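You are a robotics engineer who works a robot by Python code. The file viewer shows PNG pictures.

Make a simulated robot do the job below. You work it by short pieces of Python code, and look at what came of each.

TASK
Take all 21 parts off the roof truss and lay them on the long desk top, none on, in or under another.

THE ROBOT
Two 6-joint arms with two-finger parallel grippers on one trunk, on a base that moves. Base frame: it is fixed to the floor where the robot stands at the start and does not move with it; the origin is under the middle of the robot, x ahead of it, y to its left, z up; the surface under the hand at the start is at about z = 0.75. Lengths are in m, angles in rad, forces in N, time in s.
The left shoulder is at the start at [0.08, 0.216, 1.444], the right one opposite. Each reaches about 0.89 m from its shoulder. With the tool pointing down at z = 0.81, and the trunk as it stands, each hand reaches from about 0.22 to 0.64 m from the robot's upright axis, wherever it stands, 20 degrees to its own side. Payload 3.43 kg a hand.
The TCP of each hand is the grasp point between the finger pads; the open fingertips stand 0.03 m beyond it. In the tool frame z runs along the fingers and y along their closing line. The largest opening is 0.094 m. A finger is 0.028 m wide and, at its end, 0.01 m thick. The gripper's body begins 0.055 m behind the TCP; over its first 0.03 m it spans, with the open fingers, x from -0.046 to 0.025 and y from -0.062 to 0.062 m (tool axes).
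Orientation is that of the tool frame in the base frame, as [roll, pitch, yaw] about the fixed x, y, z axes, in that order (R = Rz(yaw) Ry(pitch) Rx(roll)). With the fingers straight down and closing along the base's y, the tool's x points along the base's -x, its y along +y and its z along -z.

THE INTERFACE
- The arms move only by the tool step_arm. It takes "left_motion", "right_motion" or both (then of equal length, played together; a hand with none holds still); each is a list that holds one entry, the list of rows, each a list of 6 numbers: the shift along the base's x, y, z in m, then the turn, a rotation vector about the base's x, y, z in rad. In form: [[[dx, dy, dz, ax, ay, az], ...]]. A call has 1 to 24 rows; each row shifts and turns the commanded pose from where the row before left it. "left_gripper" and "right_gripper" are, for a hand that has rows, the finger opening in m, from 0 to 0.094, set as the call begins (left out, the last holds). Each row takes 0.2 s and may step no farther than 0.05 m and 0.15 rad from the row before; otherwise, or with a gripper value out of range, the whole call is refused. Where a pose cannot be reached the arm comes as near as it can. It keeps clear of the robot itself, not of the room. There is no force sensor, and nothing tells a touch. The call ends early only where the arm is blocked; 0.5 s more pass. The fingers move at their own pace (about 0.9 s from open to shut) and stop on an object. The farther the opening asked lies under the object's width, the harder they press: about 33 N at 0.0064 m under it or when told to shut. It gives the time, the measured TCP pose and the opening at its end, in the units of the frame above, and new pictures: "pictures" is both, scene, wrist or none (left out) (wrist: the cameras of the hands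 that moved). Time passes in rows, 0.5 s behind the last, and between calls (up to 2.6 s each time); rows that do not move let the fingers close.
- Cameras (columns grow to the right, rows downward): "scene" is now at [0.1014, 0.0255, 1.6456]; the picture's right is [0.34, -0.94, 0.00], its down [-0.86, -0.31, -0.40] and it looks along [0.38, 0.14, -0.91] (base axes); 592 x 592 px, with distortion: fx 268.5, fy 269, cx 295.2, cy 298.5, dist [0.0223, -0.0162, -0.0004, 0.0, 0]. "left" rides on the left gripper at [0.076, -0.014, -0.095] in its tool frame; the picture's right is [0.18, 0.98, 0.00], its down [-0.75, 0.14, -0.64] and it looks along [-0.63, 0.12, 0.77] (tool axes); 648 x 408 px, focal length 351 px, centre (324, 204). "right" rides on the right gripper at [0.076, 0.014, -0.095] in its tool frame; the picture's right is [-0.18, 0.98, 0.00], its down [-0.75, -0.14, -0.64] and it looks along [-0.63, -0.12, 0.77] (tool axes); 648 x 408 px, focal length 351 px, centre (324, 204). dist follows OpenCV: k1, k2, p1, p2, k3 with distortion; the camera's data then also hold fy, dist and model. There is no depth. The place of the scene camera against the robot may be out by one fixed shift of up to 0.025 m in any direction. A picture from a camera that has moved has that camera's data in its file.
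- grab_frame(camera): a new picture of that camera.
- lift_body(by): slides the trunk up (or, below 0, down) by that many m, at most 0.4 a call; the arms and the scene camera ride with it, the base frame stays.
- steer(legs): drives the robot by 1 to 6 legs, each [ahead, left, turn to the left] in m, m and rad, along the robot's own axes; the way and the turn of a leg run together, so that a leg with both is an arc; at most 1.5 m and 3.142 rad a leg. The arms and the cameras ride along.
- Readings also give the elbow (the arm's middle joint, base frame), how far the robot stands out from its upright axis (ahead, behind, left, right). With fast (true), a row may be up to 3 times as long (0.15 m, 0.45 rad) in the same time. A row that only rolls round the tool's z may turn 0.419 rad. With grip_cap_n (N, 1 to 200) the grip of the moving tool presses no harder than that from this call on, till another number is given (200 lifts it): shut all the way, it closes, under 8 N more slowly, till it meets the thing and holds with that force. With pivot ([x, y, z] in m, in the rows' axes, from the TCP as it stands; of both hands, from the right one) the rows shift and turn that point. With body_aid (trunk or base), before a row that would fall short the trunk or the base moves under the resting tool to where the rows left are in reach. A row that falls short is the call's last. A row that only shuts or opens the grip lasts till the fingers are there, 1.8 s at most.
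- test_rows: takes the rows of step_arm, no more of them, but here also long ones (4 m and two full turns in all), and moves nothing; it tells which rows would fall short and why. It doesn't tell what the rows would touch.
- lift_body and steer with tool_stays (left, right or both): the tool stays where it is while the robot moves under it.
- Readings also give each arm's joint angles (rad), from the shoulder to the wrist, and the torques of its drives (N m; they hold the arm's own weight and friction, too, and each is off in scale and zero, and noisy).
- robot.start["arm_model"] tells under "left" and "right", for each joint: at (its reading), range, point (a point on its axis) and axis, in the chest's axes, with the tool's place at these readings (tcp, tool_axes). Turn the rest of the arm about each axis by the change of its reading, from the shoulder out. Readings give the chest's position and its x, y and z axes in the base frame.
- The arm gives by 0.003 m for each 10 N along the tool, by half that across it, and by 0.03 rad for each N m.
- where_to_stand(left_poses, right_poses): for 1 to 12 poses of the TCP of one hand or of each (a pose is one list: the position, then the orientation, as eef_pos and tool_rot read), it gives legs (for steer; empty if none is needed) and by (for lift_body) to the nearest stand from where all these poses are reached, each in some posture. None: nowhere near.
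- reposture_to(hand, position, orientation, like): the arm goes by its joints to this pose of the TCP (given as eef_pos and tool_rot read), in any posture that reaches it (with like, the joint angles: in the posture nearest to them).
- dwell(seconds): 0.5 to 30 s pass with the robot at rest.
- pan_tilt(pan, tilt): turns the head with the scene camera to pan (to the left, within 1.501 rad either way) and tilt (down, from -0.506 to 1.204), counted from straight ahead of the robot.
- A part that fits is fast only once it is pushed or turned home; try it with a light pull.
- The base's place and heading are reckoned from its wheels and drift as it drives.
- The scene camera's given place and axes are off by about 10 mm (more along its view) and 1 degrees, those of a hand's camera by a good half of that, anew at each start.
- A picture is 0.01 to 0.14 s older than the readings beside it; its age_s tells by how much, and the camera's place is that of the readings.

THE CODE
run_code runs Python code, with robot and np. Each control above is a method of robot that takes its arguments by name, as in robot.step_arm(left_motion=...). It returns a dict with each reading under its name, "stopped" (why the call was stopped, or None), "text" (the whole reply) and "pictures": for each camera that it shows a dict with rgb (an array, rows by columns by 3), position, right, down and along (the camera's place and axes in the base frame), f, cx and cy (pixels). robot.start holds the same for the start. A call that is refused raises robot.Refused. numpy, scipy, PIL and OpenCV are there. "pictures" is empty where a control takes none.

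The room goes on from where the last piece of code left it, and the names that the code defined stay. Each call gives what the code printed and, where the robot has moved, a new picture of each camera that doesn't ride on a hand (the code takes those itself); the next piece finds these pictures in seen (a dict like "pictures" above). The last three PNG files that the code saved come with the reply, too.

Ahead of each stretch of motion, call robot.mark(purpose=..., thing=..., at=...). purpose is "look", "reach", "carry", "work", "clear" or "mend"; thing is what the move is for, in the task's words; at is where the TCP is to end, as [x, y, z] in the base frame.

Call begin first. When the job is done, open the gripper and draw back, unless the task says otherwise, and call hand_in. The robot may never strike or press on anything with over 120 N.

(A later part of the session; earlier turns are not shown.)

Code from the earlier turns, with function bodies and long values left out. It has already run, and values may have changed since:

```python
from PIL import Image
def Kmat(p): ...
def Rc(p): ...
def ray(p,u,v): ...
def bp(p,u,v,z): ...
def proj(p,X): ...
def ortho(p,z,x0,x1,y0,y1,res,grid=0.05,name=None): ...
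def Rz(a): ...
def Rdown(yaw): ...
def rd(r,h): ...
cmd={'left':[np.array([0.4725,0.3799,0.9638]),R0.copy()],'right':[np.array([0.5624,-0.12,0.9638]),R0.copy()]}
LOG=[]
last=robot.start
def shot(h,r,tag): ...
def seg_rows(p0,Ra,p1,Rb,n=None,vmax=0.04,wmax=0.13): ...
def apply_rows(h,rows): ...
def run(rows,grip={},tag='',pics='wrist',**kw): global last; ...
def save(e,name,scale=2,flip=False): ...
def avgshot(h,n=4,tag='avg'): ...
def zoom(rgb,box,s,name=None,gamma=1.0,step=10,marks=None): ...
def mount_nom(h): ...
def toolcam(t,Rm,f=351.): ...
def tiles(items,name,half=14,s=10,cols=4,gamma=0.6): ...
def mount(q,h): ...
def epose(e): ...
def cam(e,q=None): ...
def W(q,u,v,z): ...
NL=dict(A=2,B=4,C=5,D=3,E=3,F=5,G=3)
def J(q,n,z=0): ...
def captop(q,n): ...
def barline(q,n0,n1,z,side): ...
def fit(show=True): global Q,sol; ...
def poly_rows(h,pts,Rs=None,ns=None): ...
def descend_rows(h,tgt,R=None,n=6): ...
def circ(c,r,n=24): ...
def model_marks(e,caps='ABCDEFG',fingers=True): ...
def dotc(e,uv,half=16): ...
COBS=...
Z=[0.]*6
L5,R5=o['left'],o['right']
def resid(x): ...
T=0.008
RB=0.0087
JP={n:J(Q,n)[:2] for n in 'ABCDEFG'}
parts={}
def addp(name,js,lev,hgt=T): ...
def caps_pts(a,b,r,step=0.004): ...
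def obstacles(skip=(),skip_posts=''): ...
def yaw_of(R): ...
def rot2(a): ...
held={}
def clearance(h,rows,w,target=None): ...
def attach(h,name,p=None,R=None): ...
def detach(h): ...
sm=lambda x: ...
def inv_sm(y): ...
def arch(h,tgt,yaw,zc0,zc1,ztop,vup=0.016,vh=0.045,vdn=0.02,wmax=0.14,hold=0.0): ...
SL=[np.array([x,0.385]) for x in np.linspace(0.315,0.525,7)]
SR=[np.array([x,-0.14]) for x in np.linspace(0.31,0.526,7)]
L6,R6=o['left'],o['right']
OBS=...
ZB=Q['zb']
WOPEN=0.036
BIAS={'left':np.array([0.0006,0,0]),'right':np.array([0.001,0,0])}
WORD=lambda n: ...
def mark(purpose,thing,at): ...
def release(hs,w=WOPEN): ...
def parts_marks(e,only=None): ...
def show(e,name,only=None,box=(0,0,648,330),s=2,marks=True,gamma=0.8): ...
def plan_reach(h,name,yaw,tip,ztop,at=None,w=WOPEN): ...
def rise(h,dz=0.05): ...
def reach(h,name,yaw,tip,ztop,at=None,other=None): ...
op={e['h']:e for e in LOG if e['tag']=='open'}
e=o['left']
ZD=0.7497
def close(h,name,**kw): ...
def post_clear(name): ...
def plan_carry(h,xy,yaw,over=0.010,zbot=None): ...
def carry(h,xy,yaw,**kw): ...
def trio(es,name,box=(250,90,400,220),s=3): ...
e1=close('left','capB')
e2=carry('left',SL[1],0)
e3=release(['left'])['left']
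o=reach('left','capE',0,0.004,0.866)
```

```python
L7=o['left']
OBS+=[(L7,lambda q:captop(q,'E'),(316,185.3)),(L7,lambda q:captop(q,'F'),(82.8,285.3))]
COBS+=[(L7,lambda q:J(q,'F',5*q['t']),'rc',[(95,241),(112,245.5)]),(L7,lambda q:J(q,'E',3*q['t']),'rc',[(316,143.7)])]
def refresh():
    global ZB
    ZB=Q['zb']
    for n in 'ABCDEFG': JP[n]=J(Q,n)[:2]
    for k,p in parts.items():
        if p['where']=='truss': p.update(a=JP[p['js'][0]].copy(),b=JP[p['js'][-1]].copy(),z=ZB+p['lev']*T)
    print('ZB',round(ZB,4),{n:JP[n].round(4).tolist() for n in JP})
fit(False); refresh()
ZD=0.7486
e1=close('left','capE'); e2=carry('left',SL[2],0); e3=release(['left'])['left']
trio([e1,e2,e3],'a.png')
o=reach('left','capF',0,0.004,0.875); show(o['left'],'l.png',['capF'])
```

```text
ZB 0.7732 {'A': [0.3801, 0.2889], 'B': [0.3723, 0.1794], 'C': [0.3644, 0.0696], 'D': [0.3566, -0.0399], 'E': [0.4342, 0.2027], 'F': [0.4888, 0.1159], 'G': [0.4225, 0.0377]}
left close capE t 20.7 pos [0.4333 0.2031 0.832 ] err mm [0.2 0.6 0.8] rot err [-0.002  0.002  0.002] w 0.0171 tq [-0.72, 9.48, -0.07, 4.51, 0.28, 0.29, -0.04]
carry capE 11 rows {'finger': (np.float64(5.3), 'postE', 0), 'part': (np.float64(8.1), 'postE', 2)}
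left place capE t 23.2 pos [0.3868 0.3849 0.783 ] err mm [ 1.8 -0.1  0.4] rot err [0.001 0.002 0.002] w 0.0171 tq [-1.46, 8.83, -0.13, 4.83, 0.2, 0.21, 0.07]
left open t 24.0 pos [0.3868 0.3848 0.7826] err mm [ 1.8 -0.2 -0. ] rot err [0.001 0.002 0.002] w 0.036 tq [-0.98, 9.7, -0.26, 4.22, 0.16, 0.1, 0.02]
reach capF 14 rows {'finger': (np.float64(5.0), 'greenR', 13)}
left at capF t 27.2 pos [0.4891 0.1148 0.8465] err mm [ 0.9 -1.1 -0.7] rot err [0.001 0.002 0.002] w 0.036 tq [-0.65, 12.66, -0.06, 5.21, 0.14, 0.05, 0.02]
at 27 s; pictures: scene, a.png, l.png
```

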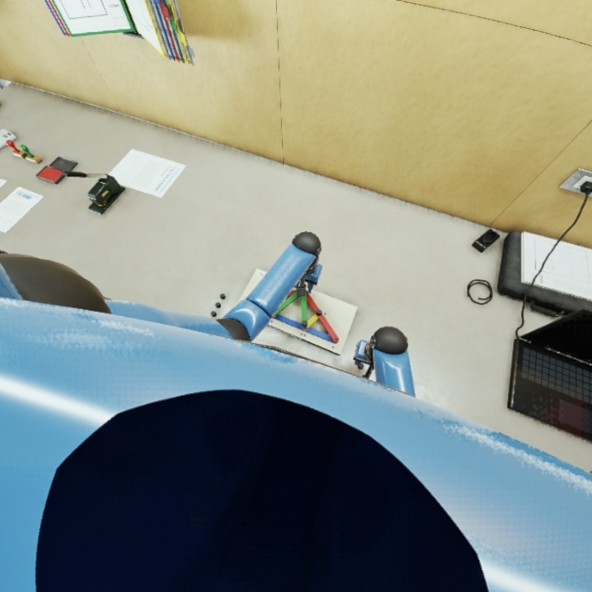

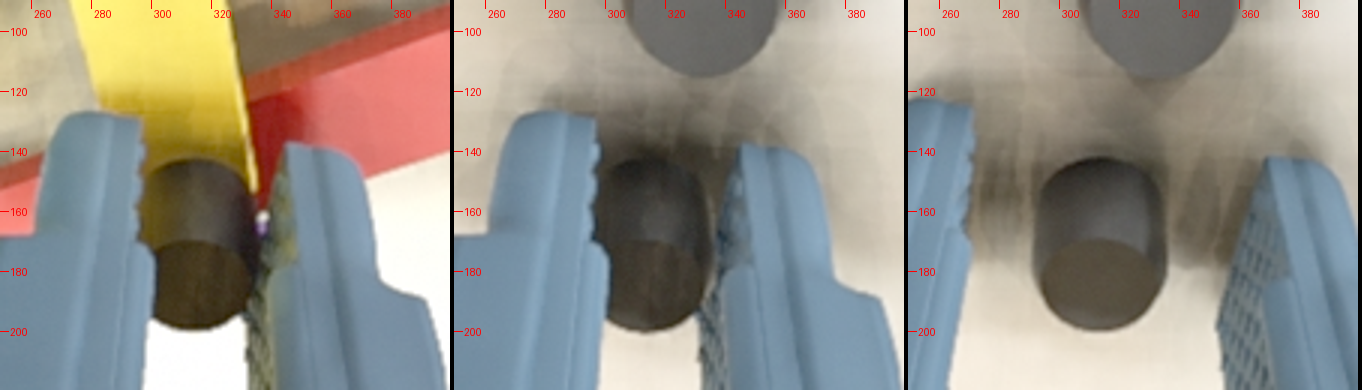

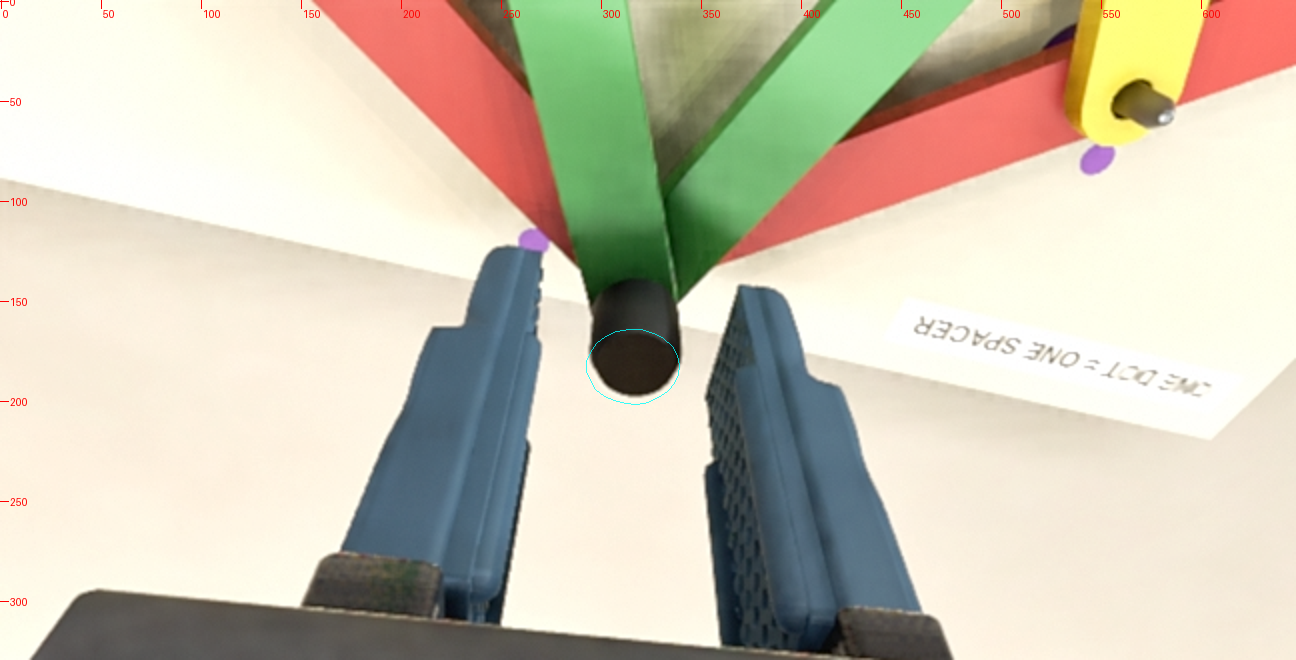

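```python
L8=o['left']
OBS+=[(L8,lambda q:captop(q,'F'),(317.3,181.3))]; fit(False); refresh()
e1=close('left','capF'); e2=carry('left',SL[3],0); e3=release(['left'])['left']
trio([e1,e2,e3],'a.png')
o=reach('right','capG',0,0.004,0.862,other='left'); show(o['right'],'r.png',['capG','capC']); show(o['left'],'l.png',['capA','capB','capE','capF'])
```

```text
ZB 0.7733 {'A': [0.3799, 0.2889], 'B': [0.3721, 0.1795], 'C': [0.3643, 0.0696], 'D': [0.3565, -0.0399], 'E': [0.4339, 0.2026], 'F': [0.4881, 0.116], 'G': [0.4222, 0.0379]}
left close capF t 28.0 pos [0.488  0.1148 0.8465] err mm [-0.2 -1.1 -0.7] rot err [0.001 0.004 0.003] w 0.0173 tq [-1.43, 13.46, -0.49, 5.09, 0.43, 0.37, 0.01]
carry capF 14 rows {'finger': (np.float64(5.2), 'greenR', 0), 'part': (np.float64(8.5), 'postF', 2)}
left place capF t 31.1 pos [0.419  0.3847 0.783 ] err mm [-1.  -0.3  0.6] rot err [0.001 0.002 0.002] w 0.0173 tq [-0.85, 11.15, -0.44, 4.57, 0.13, 0.18, 0.06]
left open t 31.9 pos [0.4191 0.3847 0.7828] err mm [-0.9 -0.3  0.4] rot err [0.001 0.002 0.002] w 0.036 tq [-1.19, 11.42, -0.16, 4.99, 0.18, 0.1, 0.05]
reach capG 11 rows {'finger': (np.float64(4.0), 'redR', 10)}
right at capG t 34.6 pos [0.4225 0.0379 0.8313] err mm [ 1.3 -0.  -0. ] rot err [-0.002  0.001 -0.001] w 0.0361 tq [-1.18, 15.01, -0.52, 8.42, -0.18, -0.01, -0.01]
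left at capG t 34.6 pos [0.4192 0.3848 0.8337] err mm [-0.8 -0.2  1.3] rot err [0.001 0.002 0.002] w 0.036 tq [-0.69, 10.72, -0.19, 5.07, 0.16, 0.18, 0.04]
at 35 s; pictures: scene, a.png, r.png, l.png
```

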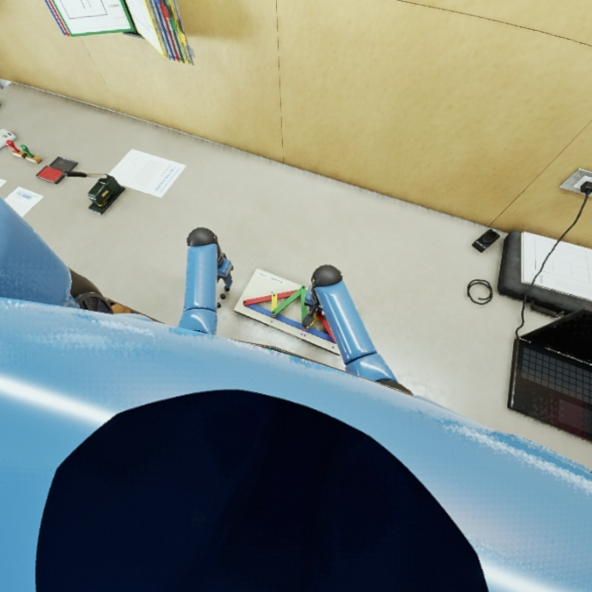

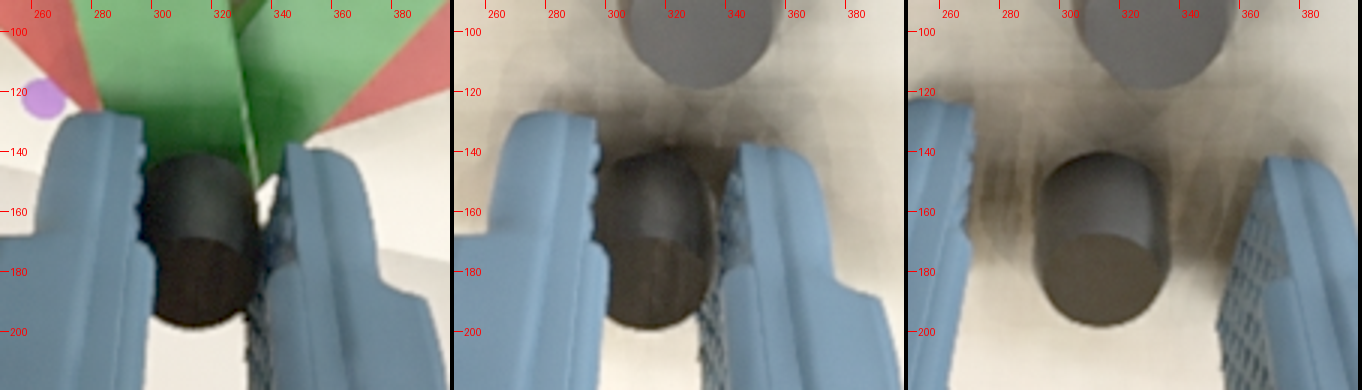

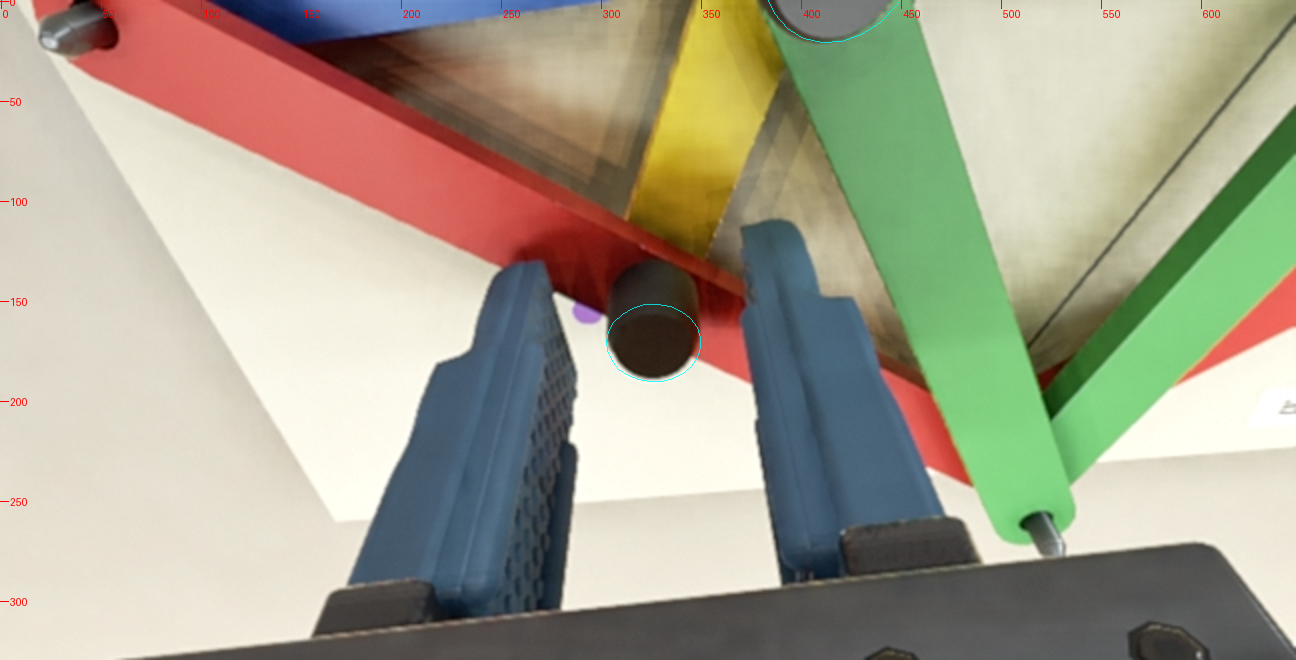

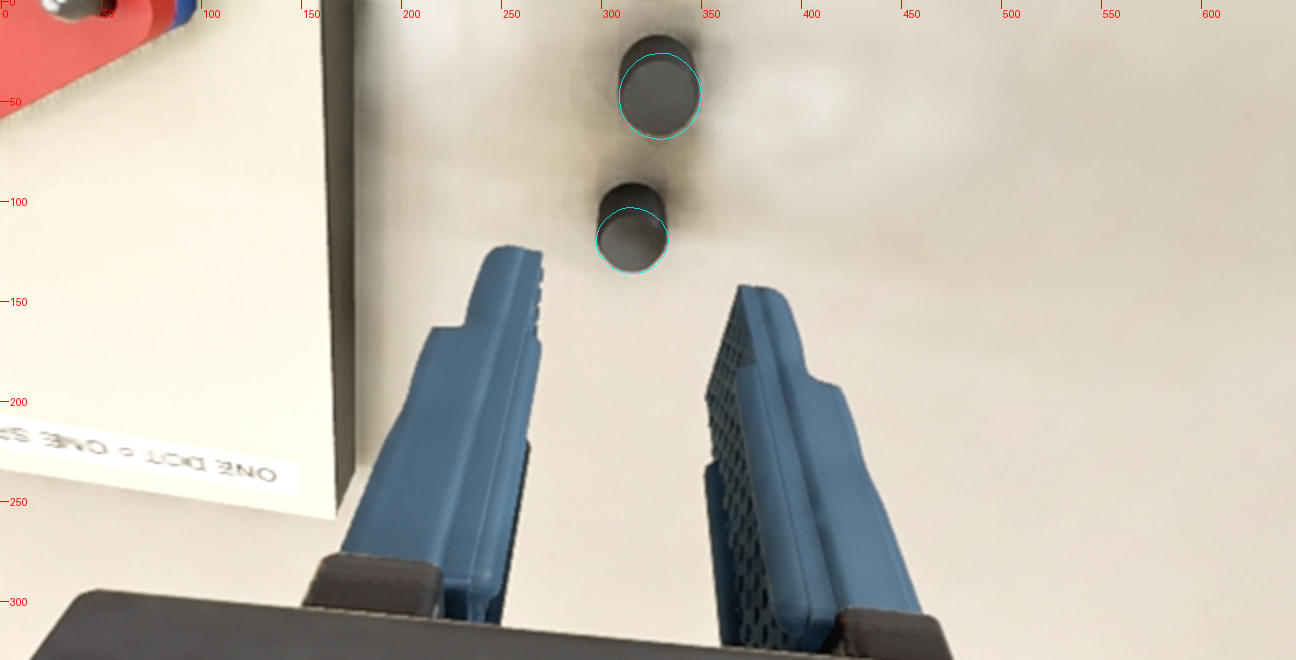

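```python
R7=o['right']
OBS+=[(R7,lambda q:captop(q,'G'),(325.5,172.3))]; fit(False); refresh()
e1=close('right','capG'); e2=carry('right',SR[1],0); e3=release(['right'])['right']
trio([e1,e2,e3],'a.png')
o=reach('right','capC',0,0.004,0.874); show(o['right'],'r.png',['capC','greenR'])
```

```text
ZB 0.7734 {'A': [0.3799, 0.2889], 'B': [0.3721, 0.1794], 'C': [0.3643, 0.0696], 'D': [0.3565, -0.0399], 'E': [0.4339, 0.2027], 'F': [0.4882, 0.1159], 'G': [0.4222, 0.0378]}
right close capG t 35.3 pos [0.4216 0.0386 0.8317] err mm [0.4 0.7 0.4] rot err [-0.002  0.001 -0.001] w 0.0168 tq [-1.64, 14.91, -0.32, 9.45, 0.03, -0.12, -0.01]
carry capG 11 rows {'finger': (np.float64(5.3), 'postG', 0), 'part': (np.float64(8.4), 'postG', 2)}
right place capG t 37.9 pos [ 0.3467 -0.1387  0.7837] err mm [0.7 1.3 1.1] rot err [-0.002  0.001 -0.001] w 0.0168 tq [-2.1, 5.65, -0.46, 9.56, -0.22, -0.08, 0.08]
right open t 38.9 pos [ 0.3469 -0.1386  0.7835] err mm [0.9 1.4 0.9] rot err [-0.002  0.001 -0.001] w 0.0359 tq [-0.96, 6.27, -0.76, 8.84, -0.19, -0.11, 0.02]
reach capC 11 rows {'finger': (np.float64(5.6), 'greenR', 10)}
right at capC t 41.5 pos [0.3639 0.0707 0.8478] err mm [0.6 1.1 0.4] rot err [-0.002  0.001 -0.001] w 0.0359 tq [-0.84, 13.38, -0.48, 10.01, -0.17, -0.05, -0.02]
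at 42 s; pictures: scene, a.png, r.png
```

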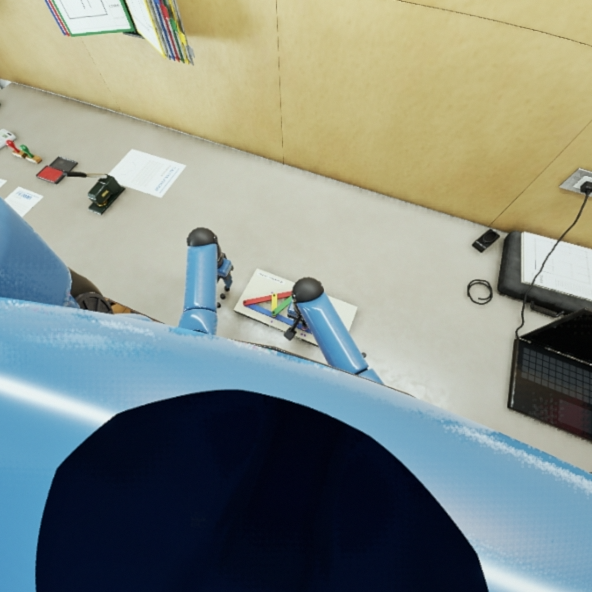

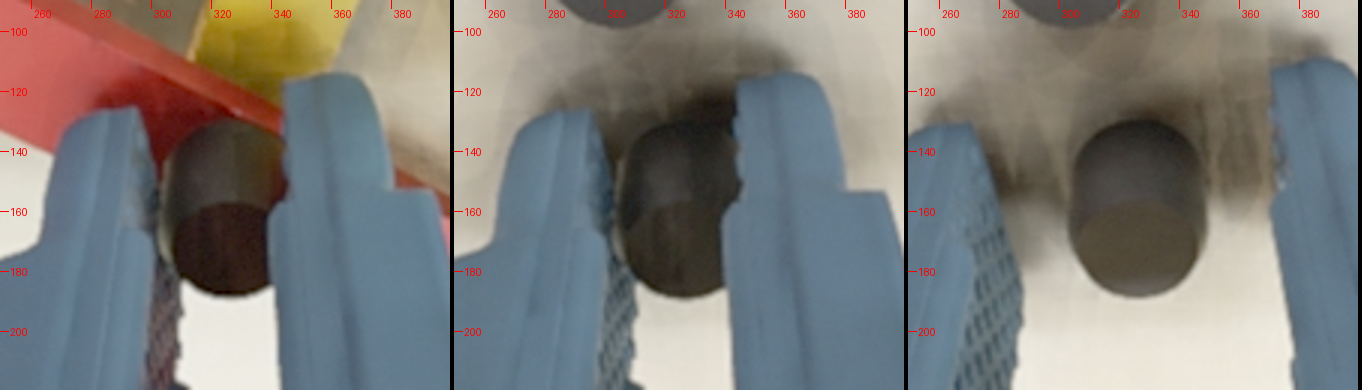

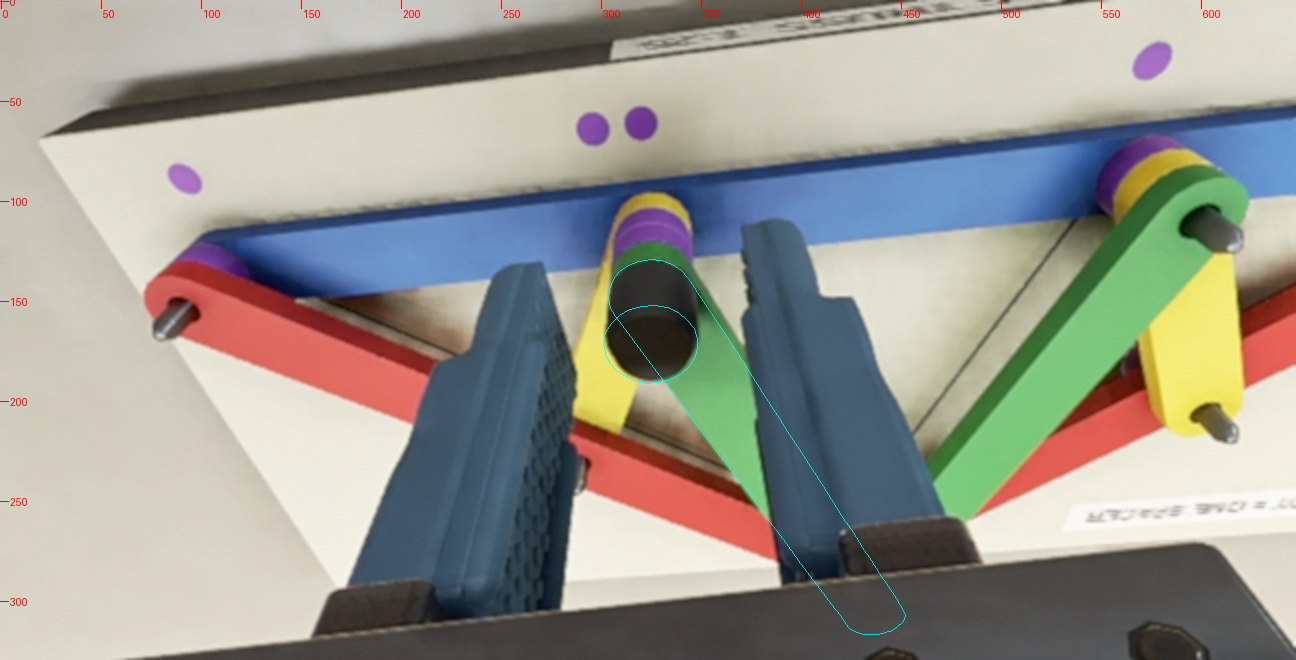

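```python
R8=o['right']
def post_h(e,uv,n):
    c=cam(e); d=ray(c,*uv); j=J(Q,n); s=((j-c['position'])[:2]@d[:2])/(d[:2]@d[:2]); X=c['position']+s*d; return n,((X-j)[:2]*1e3).round(1),round((X[2]-Q['zb']-NL[n]*T)*1e3,1)
print([post_h(R8,uv,n) for uv,n in (((617,120),'B'),((615,216.5),'E'),((80,166),'D'))])
def bar_yaw(name):
    p=parts[name]; d=p['b']-p['a']; return np.arctan2(d[1],d[0])
e1=close('right','capC'); e2=carry('right',SR[2],0); e3=release(['right'])['right']
trio([e1,e2,e3],'a.png')
o=reach('right','greenR',bar_yaw('greenR'),0.0022,0.868); show(o['right'],'r.png',['greenR'])
```

```text
[('B', array([-0.7,  0.6]), np.float64(9.6)), ('E', array([-0.5,  0.5]), np.float64(8.9)), ('D', array([-0.3, -0.2]), np.float64(10.4))]
right close capC t 42.3 pos [0.3655 0.0697 0.8478] err mm [2.2 0.1 0.4] rot err [-0.005 -0.     0.001] w 0.017 tq [-1.39, 13.05, -0.52, 8.74, -0.08, -0.13, 0.04]
carry capC 12 rows {'finger': (np.float64(5.3), 'greenR', 0), 'part': (np.float64(8.0), 'postC', 2)}
right place capC t 45.0 pos [ 0.3831 -0.1394  0.7836] err mm [1.1 0.6 1. ] rot err [-0.004 -0.     0.001] w 0.017 tq [-1.62, 7.81, -0.34, 8.31, -0.2, -0.02, 0.1]
right open t 45.8 pos [ 0.3831 -0.1394  0.7832] err mm [1.1 0.6 0.6] rot err [-0.004 -0.     0.001] w 0.0359 tq [-0.91, 8.45, -0.55, 8.93, -0.14, -0.1, 0.01]
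reach greenR 11 rows {'finger': (np.float64(9.0), 'capC', 1)}
right at greenR t 48.5 pos [0.426  0.0935 0.8387] err mm [0.7 0.8 1.1] rot err [ 0.001  0.005 -0.001] w 0.0359 tq [-0.55, 16.61, -0.55, 9.35, -0.14, -0.15, -0.03]
at 48 s; pictures: scene, a.png, r.png
```

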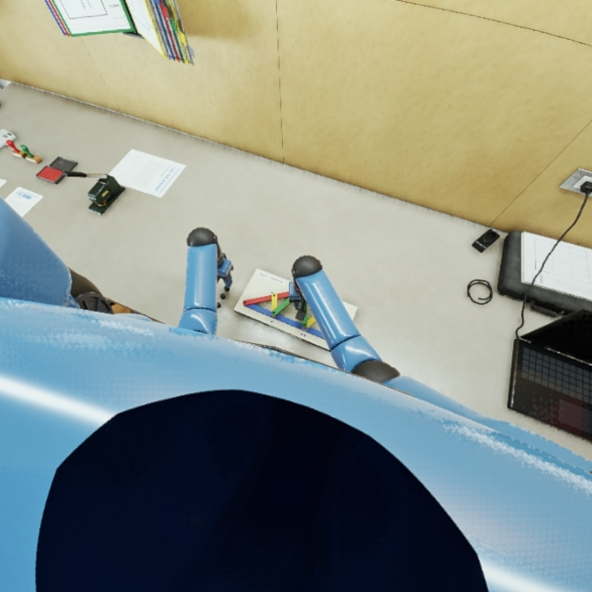

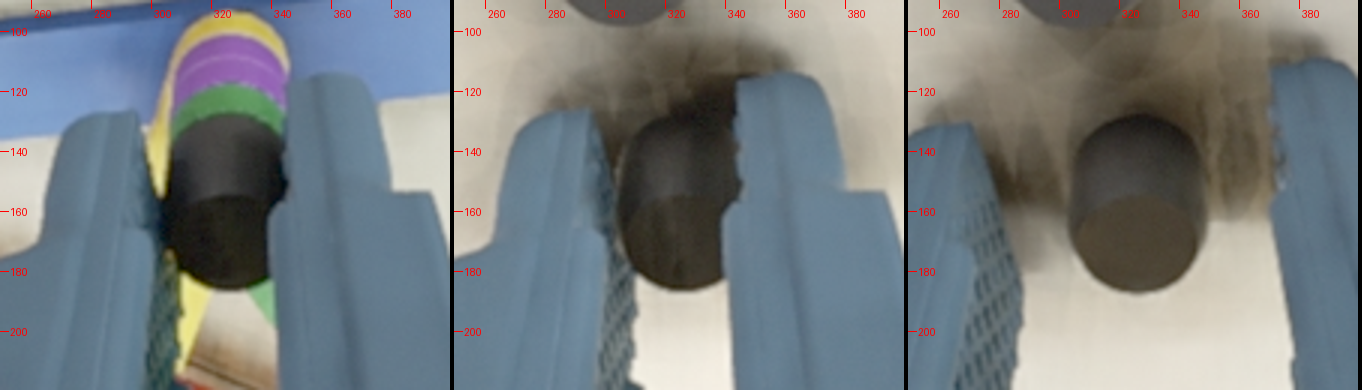

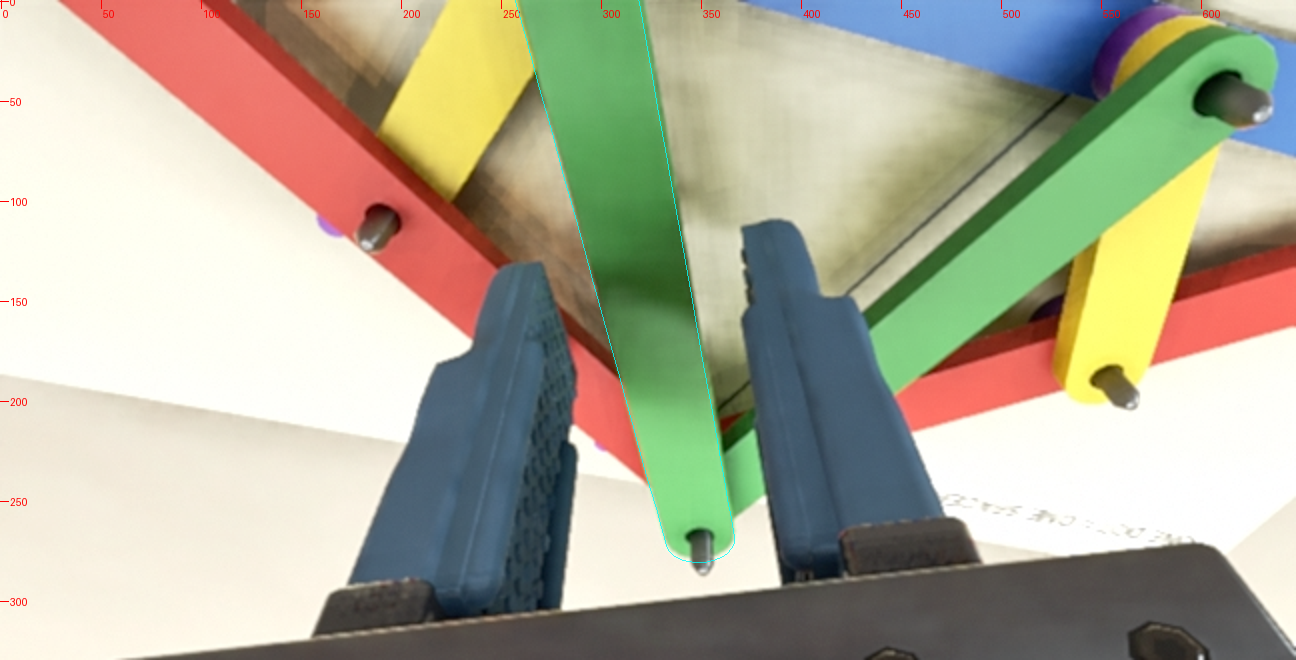

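```python
def lift(h):
    hp=held[h]; dz=post_clear(hp['name'])+0.008-hp['dz']-cmd[h][0][2]
    n=max(4,int(np.ceil(1.5*dz/0.009))); s=sm(np.linspace(0,1,n+1)); mark('carry',WORD(hp['name'])+', up off its posts',cmd[h][0]+[0,0,dz])
    o=run({h:[[0,0,dz*k,0,0,0] for k in np.diff(s)]},tag='lift '+hp['name']); return o[h]
def held_marks(e):
    hp=held[e['h']]; M=rot2(yaw_of(e['cR'])); p=e['cpos']+BIAS[e['h']]
    parts['_h']=dict(a=p[:2]+M@hp['a'],b=p[:2]+M@hp['b'],z=p[2]+hp['dz'],h=T,where='desk'); m=parts_marks(e,['_h']); del parts['_h']; return m
e1=close('right','greenR'); e2=lift('right')
zoom(e1['p']['rgb'],(0,0,648,330),2,'a.png',0.8,50,held_marks(e1)); zoom(e2['p']['rgb'],(0,0,648,330),2,'r.png',0.8,50,held_marks(e2))
```

```text
right close greenR t 49.4 pos [0.4258 0.0938 0.8375] err mm [ 0.5  1.1 -0.1] rot err [ 0.     0.004 -0.001] w 0.0168 tq [-1.21, 17.22, -0.32, 9.19, -0.16, -0.13, -0.04]
right lift greenR t 50.9 pos [0.4265 0.0923 0.8653] err mm [ 1.2 -0.4  1.2] rot err [ 0.001  0.005 -0.001] w 0.0168 tq [-1.85, 17.77, -0.29, 9.14, -0.24, -0.06, 0.07]
at 51 s; pictures: scene, a.png, r.png
```

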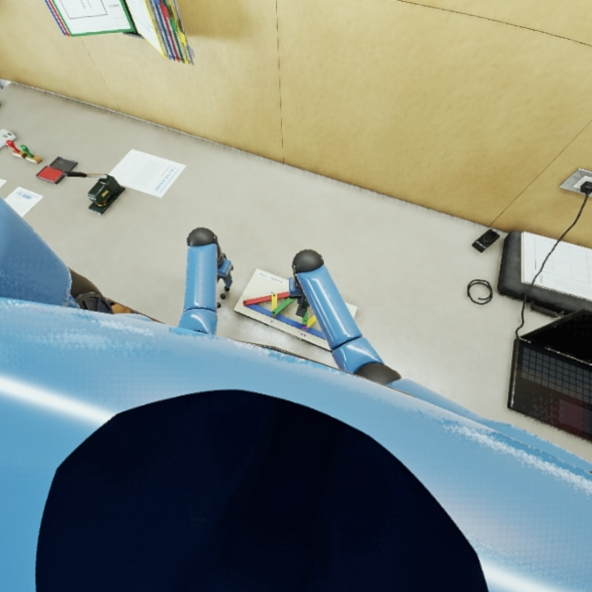

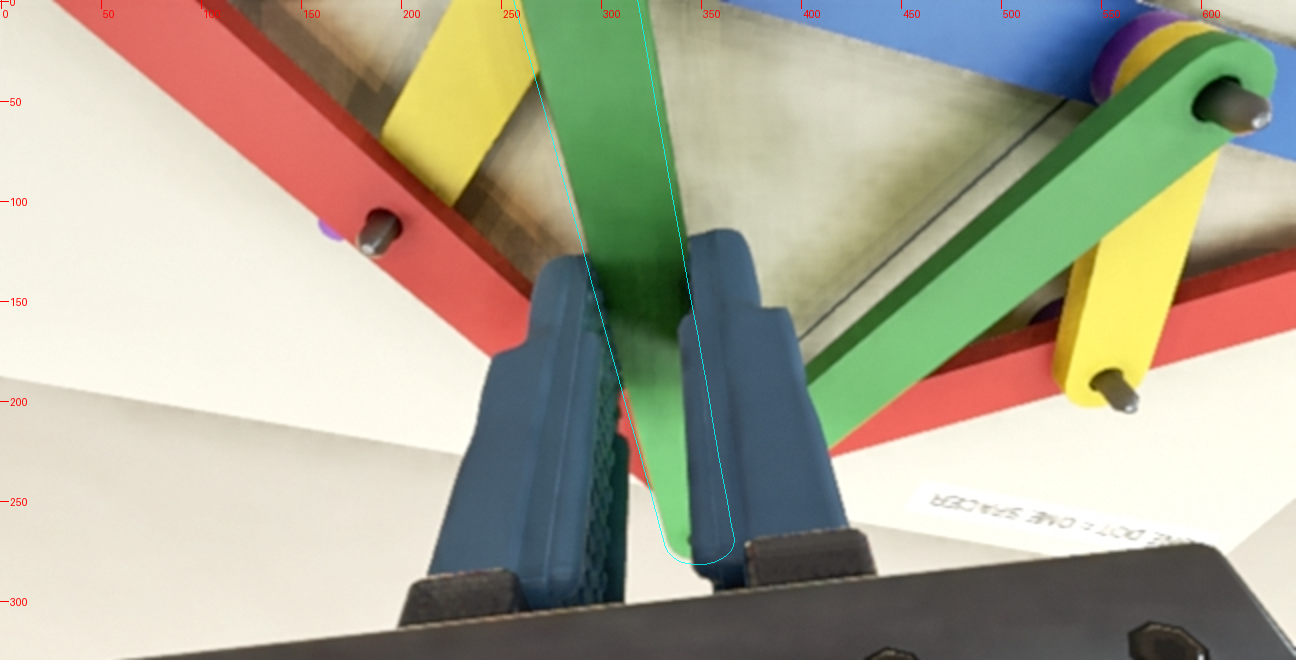

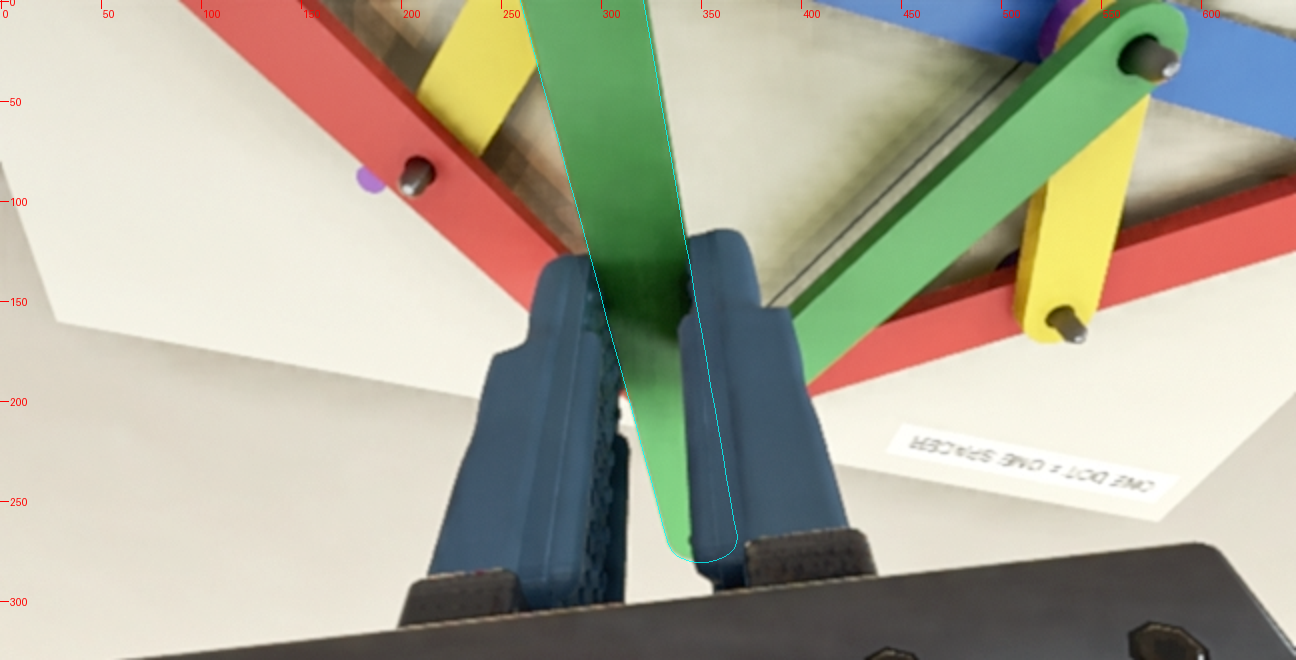

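```python
e2=carry('right',np.array([0.42,-0.30]),0,over=0.006); e3=release(['right'])['right']
trio([e2,e3],'a.png',box=(200,0,450,320),s=2)
o=reach('right','spC2',0,0.0026,0.868); show(o['right'],'r.png',['spC2'],box=(200,40,450,240),s=5)
```

```text
carry greenR 16 rows {'finger': (np.float64(29.8), 'postG', 2), 'part': (np.float64(8.3), 'postC', 0)}
right place greenR t 54.6 pos [ 0.4206 -0.3002  0.783 ] err mm [ 0.6 -0.2  2.2] rot err [-0.003  0.002 -0.001] w 0.0168 tq [-1.63, 8.27, -0.21, 7.83, -0.09, -0.04, 0.0]
right open t 55.3 pos [ 0.4208 -0.2979  0.7807] err mm [ 0.8  2.1 -0.1] rot err [-0.001  0.004 -0.001] w 0.0358 tq [-1.53, 10.77, -0.59, 9.19, -0.32, -0.1, 0.04]
reach spC2 17 rows {'finger': (np.float64(9.3), 'greenR', 0)}
right at spC2 t 59.2 pos [0.3628 0.069  0.8315] err mm [-0.5 -0.6  1.5] rot err [-0.003  0.002 -0.001] w 0.0358 tq [-1.42, 13.1, -0.3, 8.62, -0.16, -0.03, 0.01]
at 59 s; pictures: scene, a.png, r.png
```

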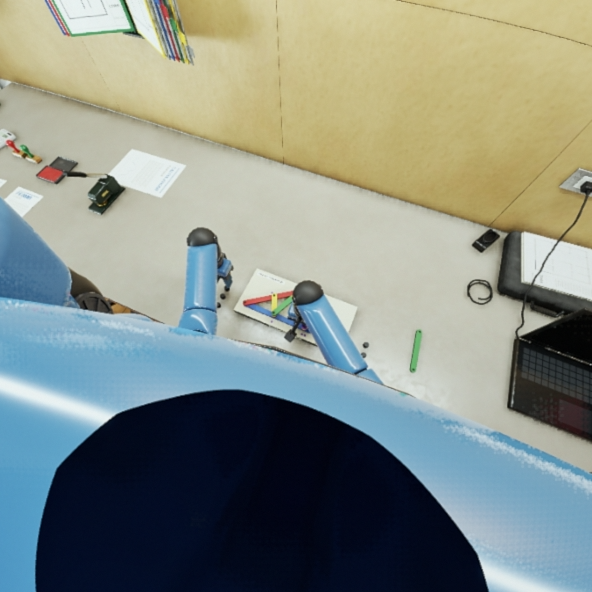

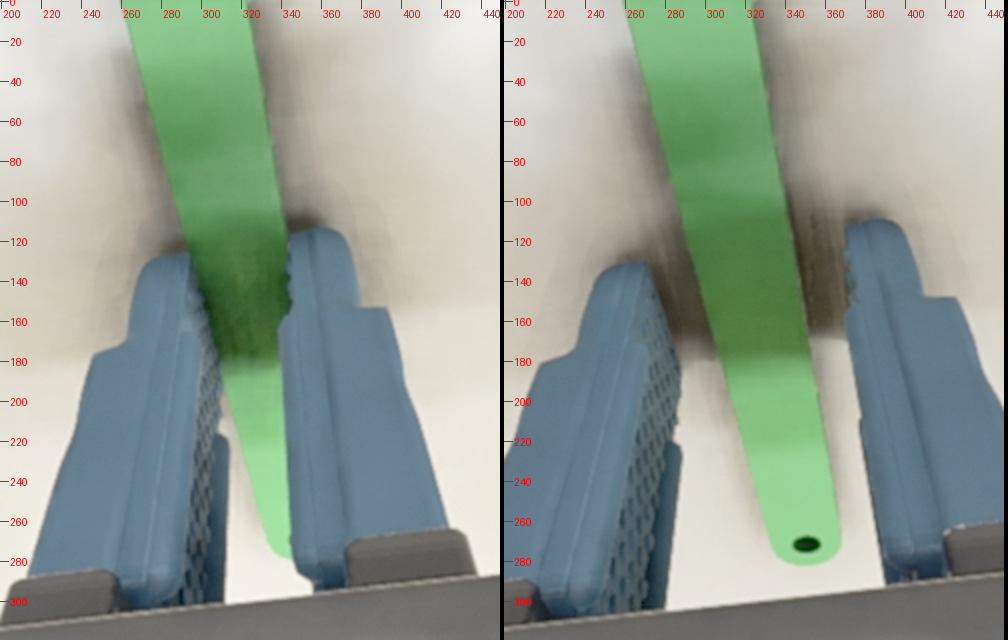

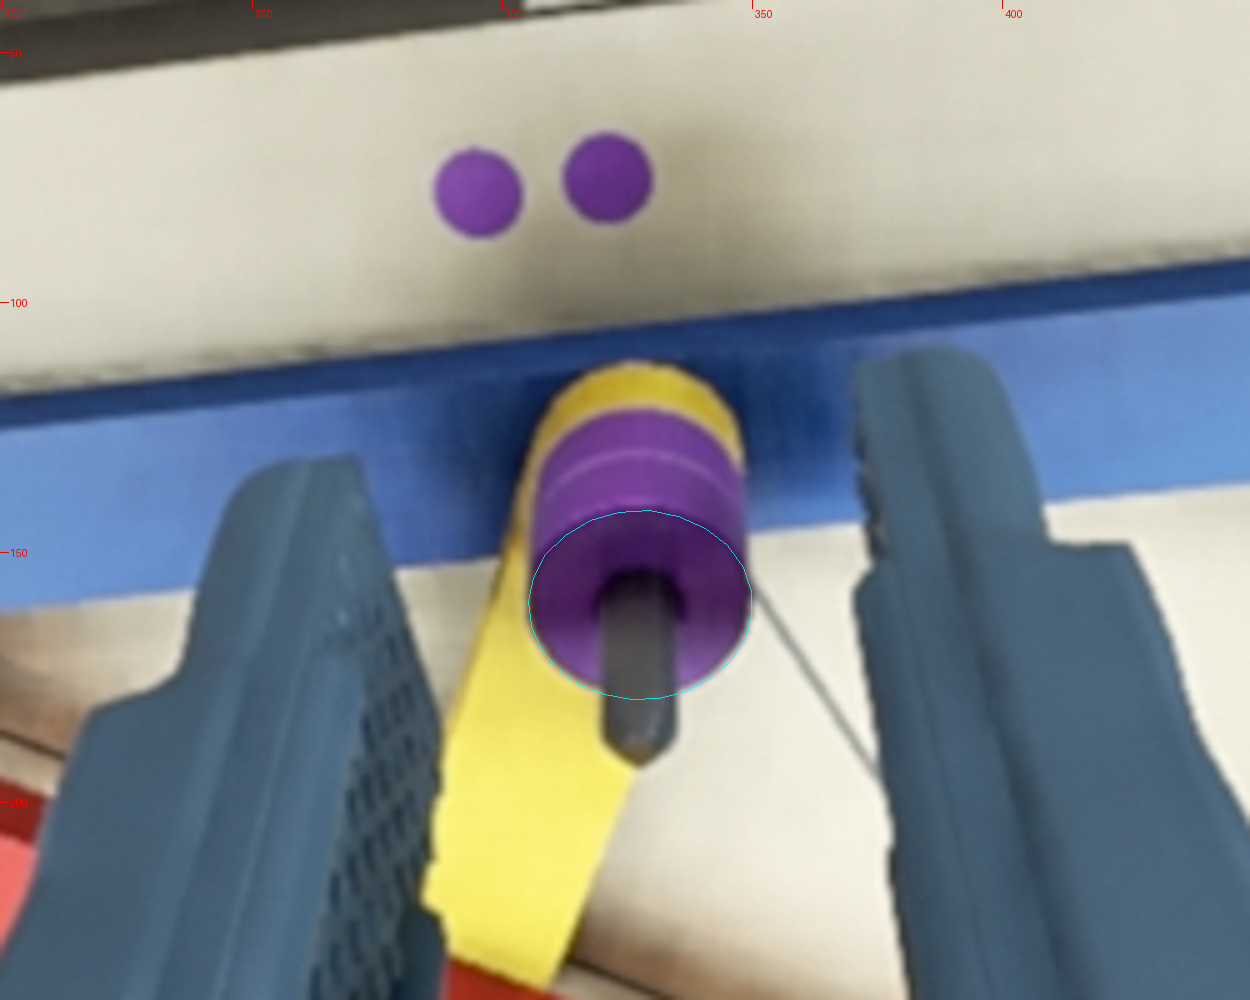

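```python
e1=close('right','spC2'); e2=lift('right')
trio([e1,e2],'a.png',box=(250,40,400,220),s=4)
```

```text
right close spC2 t 60.1 pos [0.3634 0.0693 0.8307] err mm [ 0.1 -0.3  0.7] rot err [-0.003  0.002 -0.001] w 0.0167 tq [-1.18, 13.43, -0.64, 9.34, -0.2, -0.11, 0.0]
right lift spC2 t 61.6 pos [0.3642 0.0704 0.8667] err mm [0.9 0.8 2.2] rot err [-0.003  0.002 -0.001] w 0.0167 tq [-1.63, 13.05, -0.39, 8.94, -0.17, -0.15, 0.0]
at 62 s; pictures: scene, a.png
```

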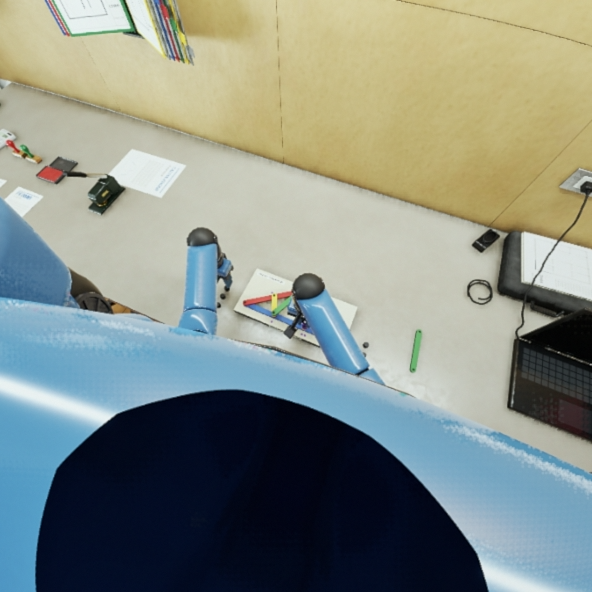

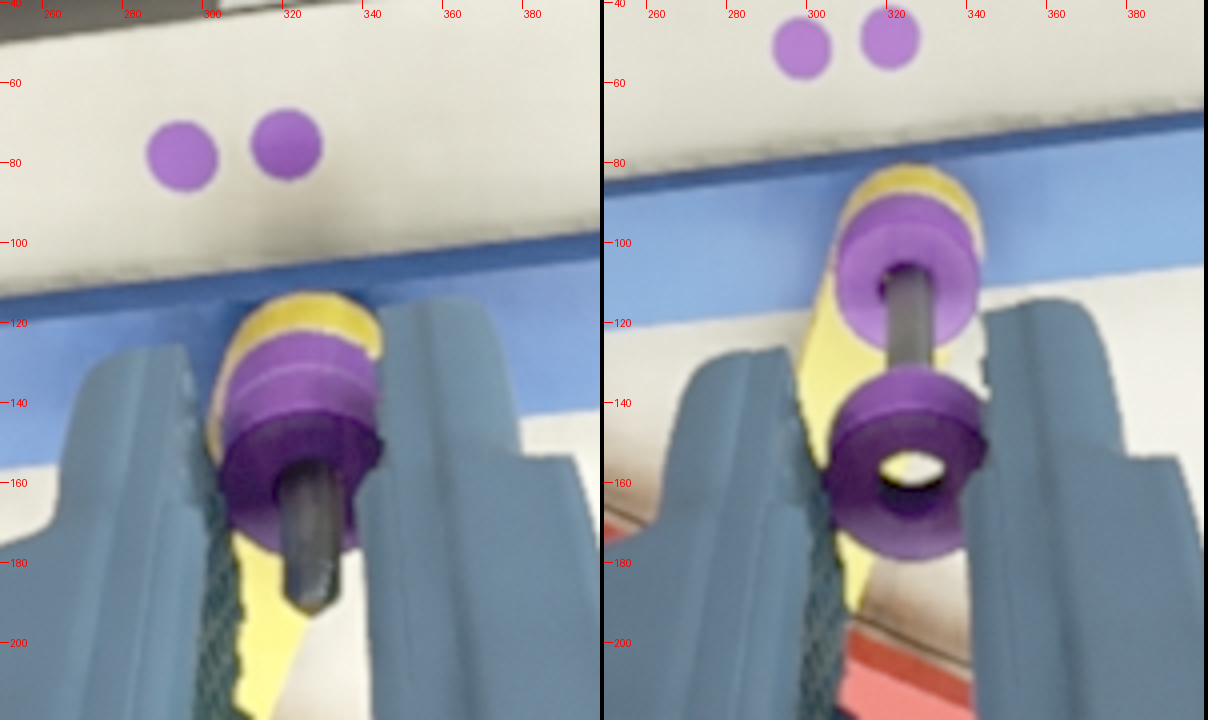

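```python
ZDH={'left':0.7486,'right':0.7490}; ZD=ZDH['right']
e2=carry('right',SR[3],0,over=0.004); e3=release(['right'])['right']
trio([e2,e3],'a.png')
o=reach('right','spC1',0,0.0024,0.868); show(o['right'],'r.png',['spC1'],box=(220,70,430,220),s=4)
```

```text
carry spC2 10 rows {'finger': (np.float64(10.9), 'postC', 0), 'part': (np.float64(8.2), 'postC', 0)}
right place spC2 t 63.9 pos [ 0.4178 -0.1412  0.7831] err mm [-0.2 -1.2  1.5] rot err [-0.003  0.004 -0.001] w 0.0167 tq [-0.89, 10.3, -0.55, 9.11, -0.18, -0.07, -0.01]
right open t 64.4 pos [ 0.418  -0.1412  0.7829] err mm [ 0.  -1.2  1.3] rot err [-0.003  0.004 -0.001] w 0.0358 tq [-1.26, 11.12, -0.46, 8.51, -0.21, -0.16, -0.01]
reach spC1 13 rows {'finger': (np.float64(2.6), 'yellowR', 12)}
right at spC1 t 67.4 pos [0.3639 0.07   0.8228] err mm [0.6 0.4 1. ] rot err [-0.003  0.002 -0.001] w 0.0358 tq [-0.74, 13.22, -0.68, 9.39, -0.13, -0.15, -0.06]
at 67 s; pictures: scene, a.png, r.png
```

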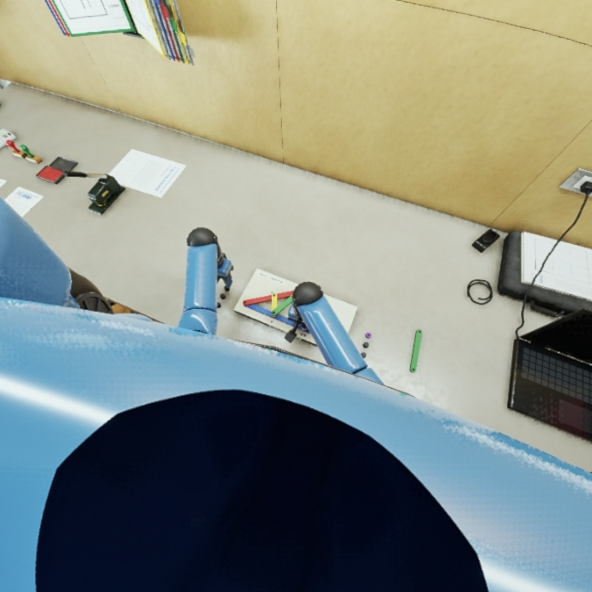

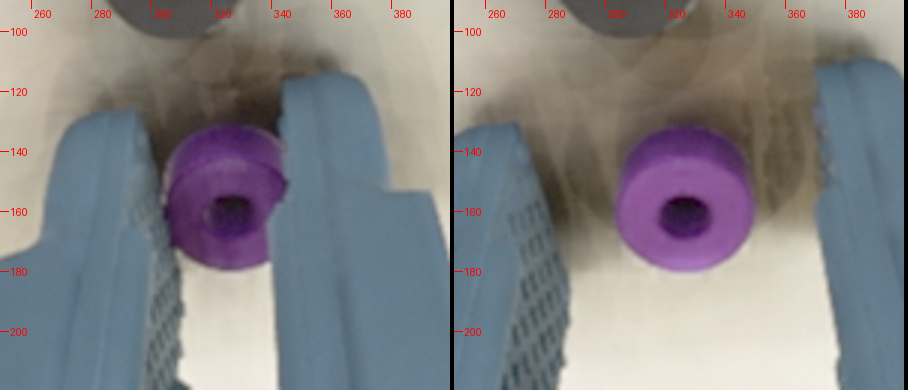

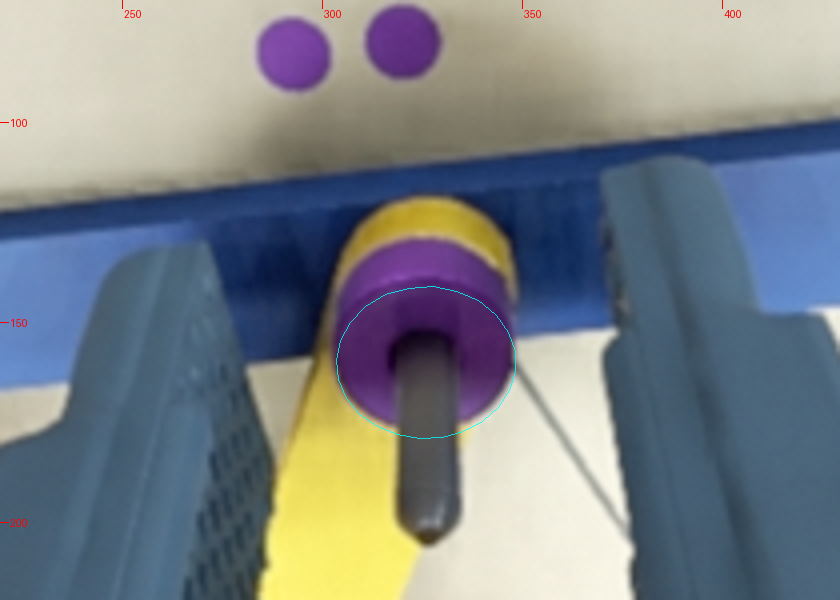

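```python
e1=close('right','spC1'); e2=carry('right',SR[4],0); e3=release(['right'])['right']
trio([e1,e2,e3],'a.png')
ZD=ZDH['left']
o=reach('left','greenL',bar_yaw('greenL'),0.0024,0.862,other='right'); show(o['left'],'l.png',['greenL'])
```

```text
right close spC1 t 68.2 pos [0.3632 0.0687 0.8234] err mm [-0.1 -0.9  1.6] rot err [-0.003  0.002 -0.001] w 0.0166 tq [-1.15, 13.51, -0.33, 8.92, -0.17, -0.11, -0.01]
carry spC1 15 rows {'finger': (np.float64(3.2), 'yellowR', 0), 'part': (np.float64(6.9), 'postC', 4)}
right place spC1 t 71.6 pos [ 0.4561 -0.1399  0.7823] err mm [2.1 0.1 0.9] rot err [-0.003  0.001 -0.001] w 0.0166 tq [-1.23, 11.03, -0.38, 8.38, -0.17, -0.22, 0.02]
right open t 72.4 pos [ 0.4552 -0.1401  0.7809] err mm [ 1.2 -0.1 -0.5] rot err [-0.003  0.002 -0.001] w 0.0358 tq [-1.24, 13.17, -0.61, 8.98, -0.17, -0.12, -0.01]
reach greenL 11 rows {'finger': (np.float64(10.4), 'redL', 10)}
left at greenL t 75.1 pos [0.4304 0.1477 0.8296] err mm [ 0.8  0.  -0.2] rot err [ 0.003 -0.002 -0.004] w 0.036 tq [-0.75, 8.94, -0.3, 5.11, 0.24, 0.26, 0.01]
right at greenL t 75.1 pos [ 0.4546 -0.1398  0.8314] err mm [0.6 0.2 0. ] rot err [-0.003  0.002 -0.001] w 0.0358 tq [-1.34, 12.23, -0.36, 8.77, -0.18, -0.08, -0.05]
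at 75 s; pictures: scene, a.png, l.png
```

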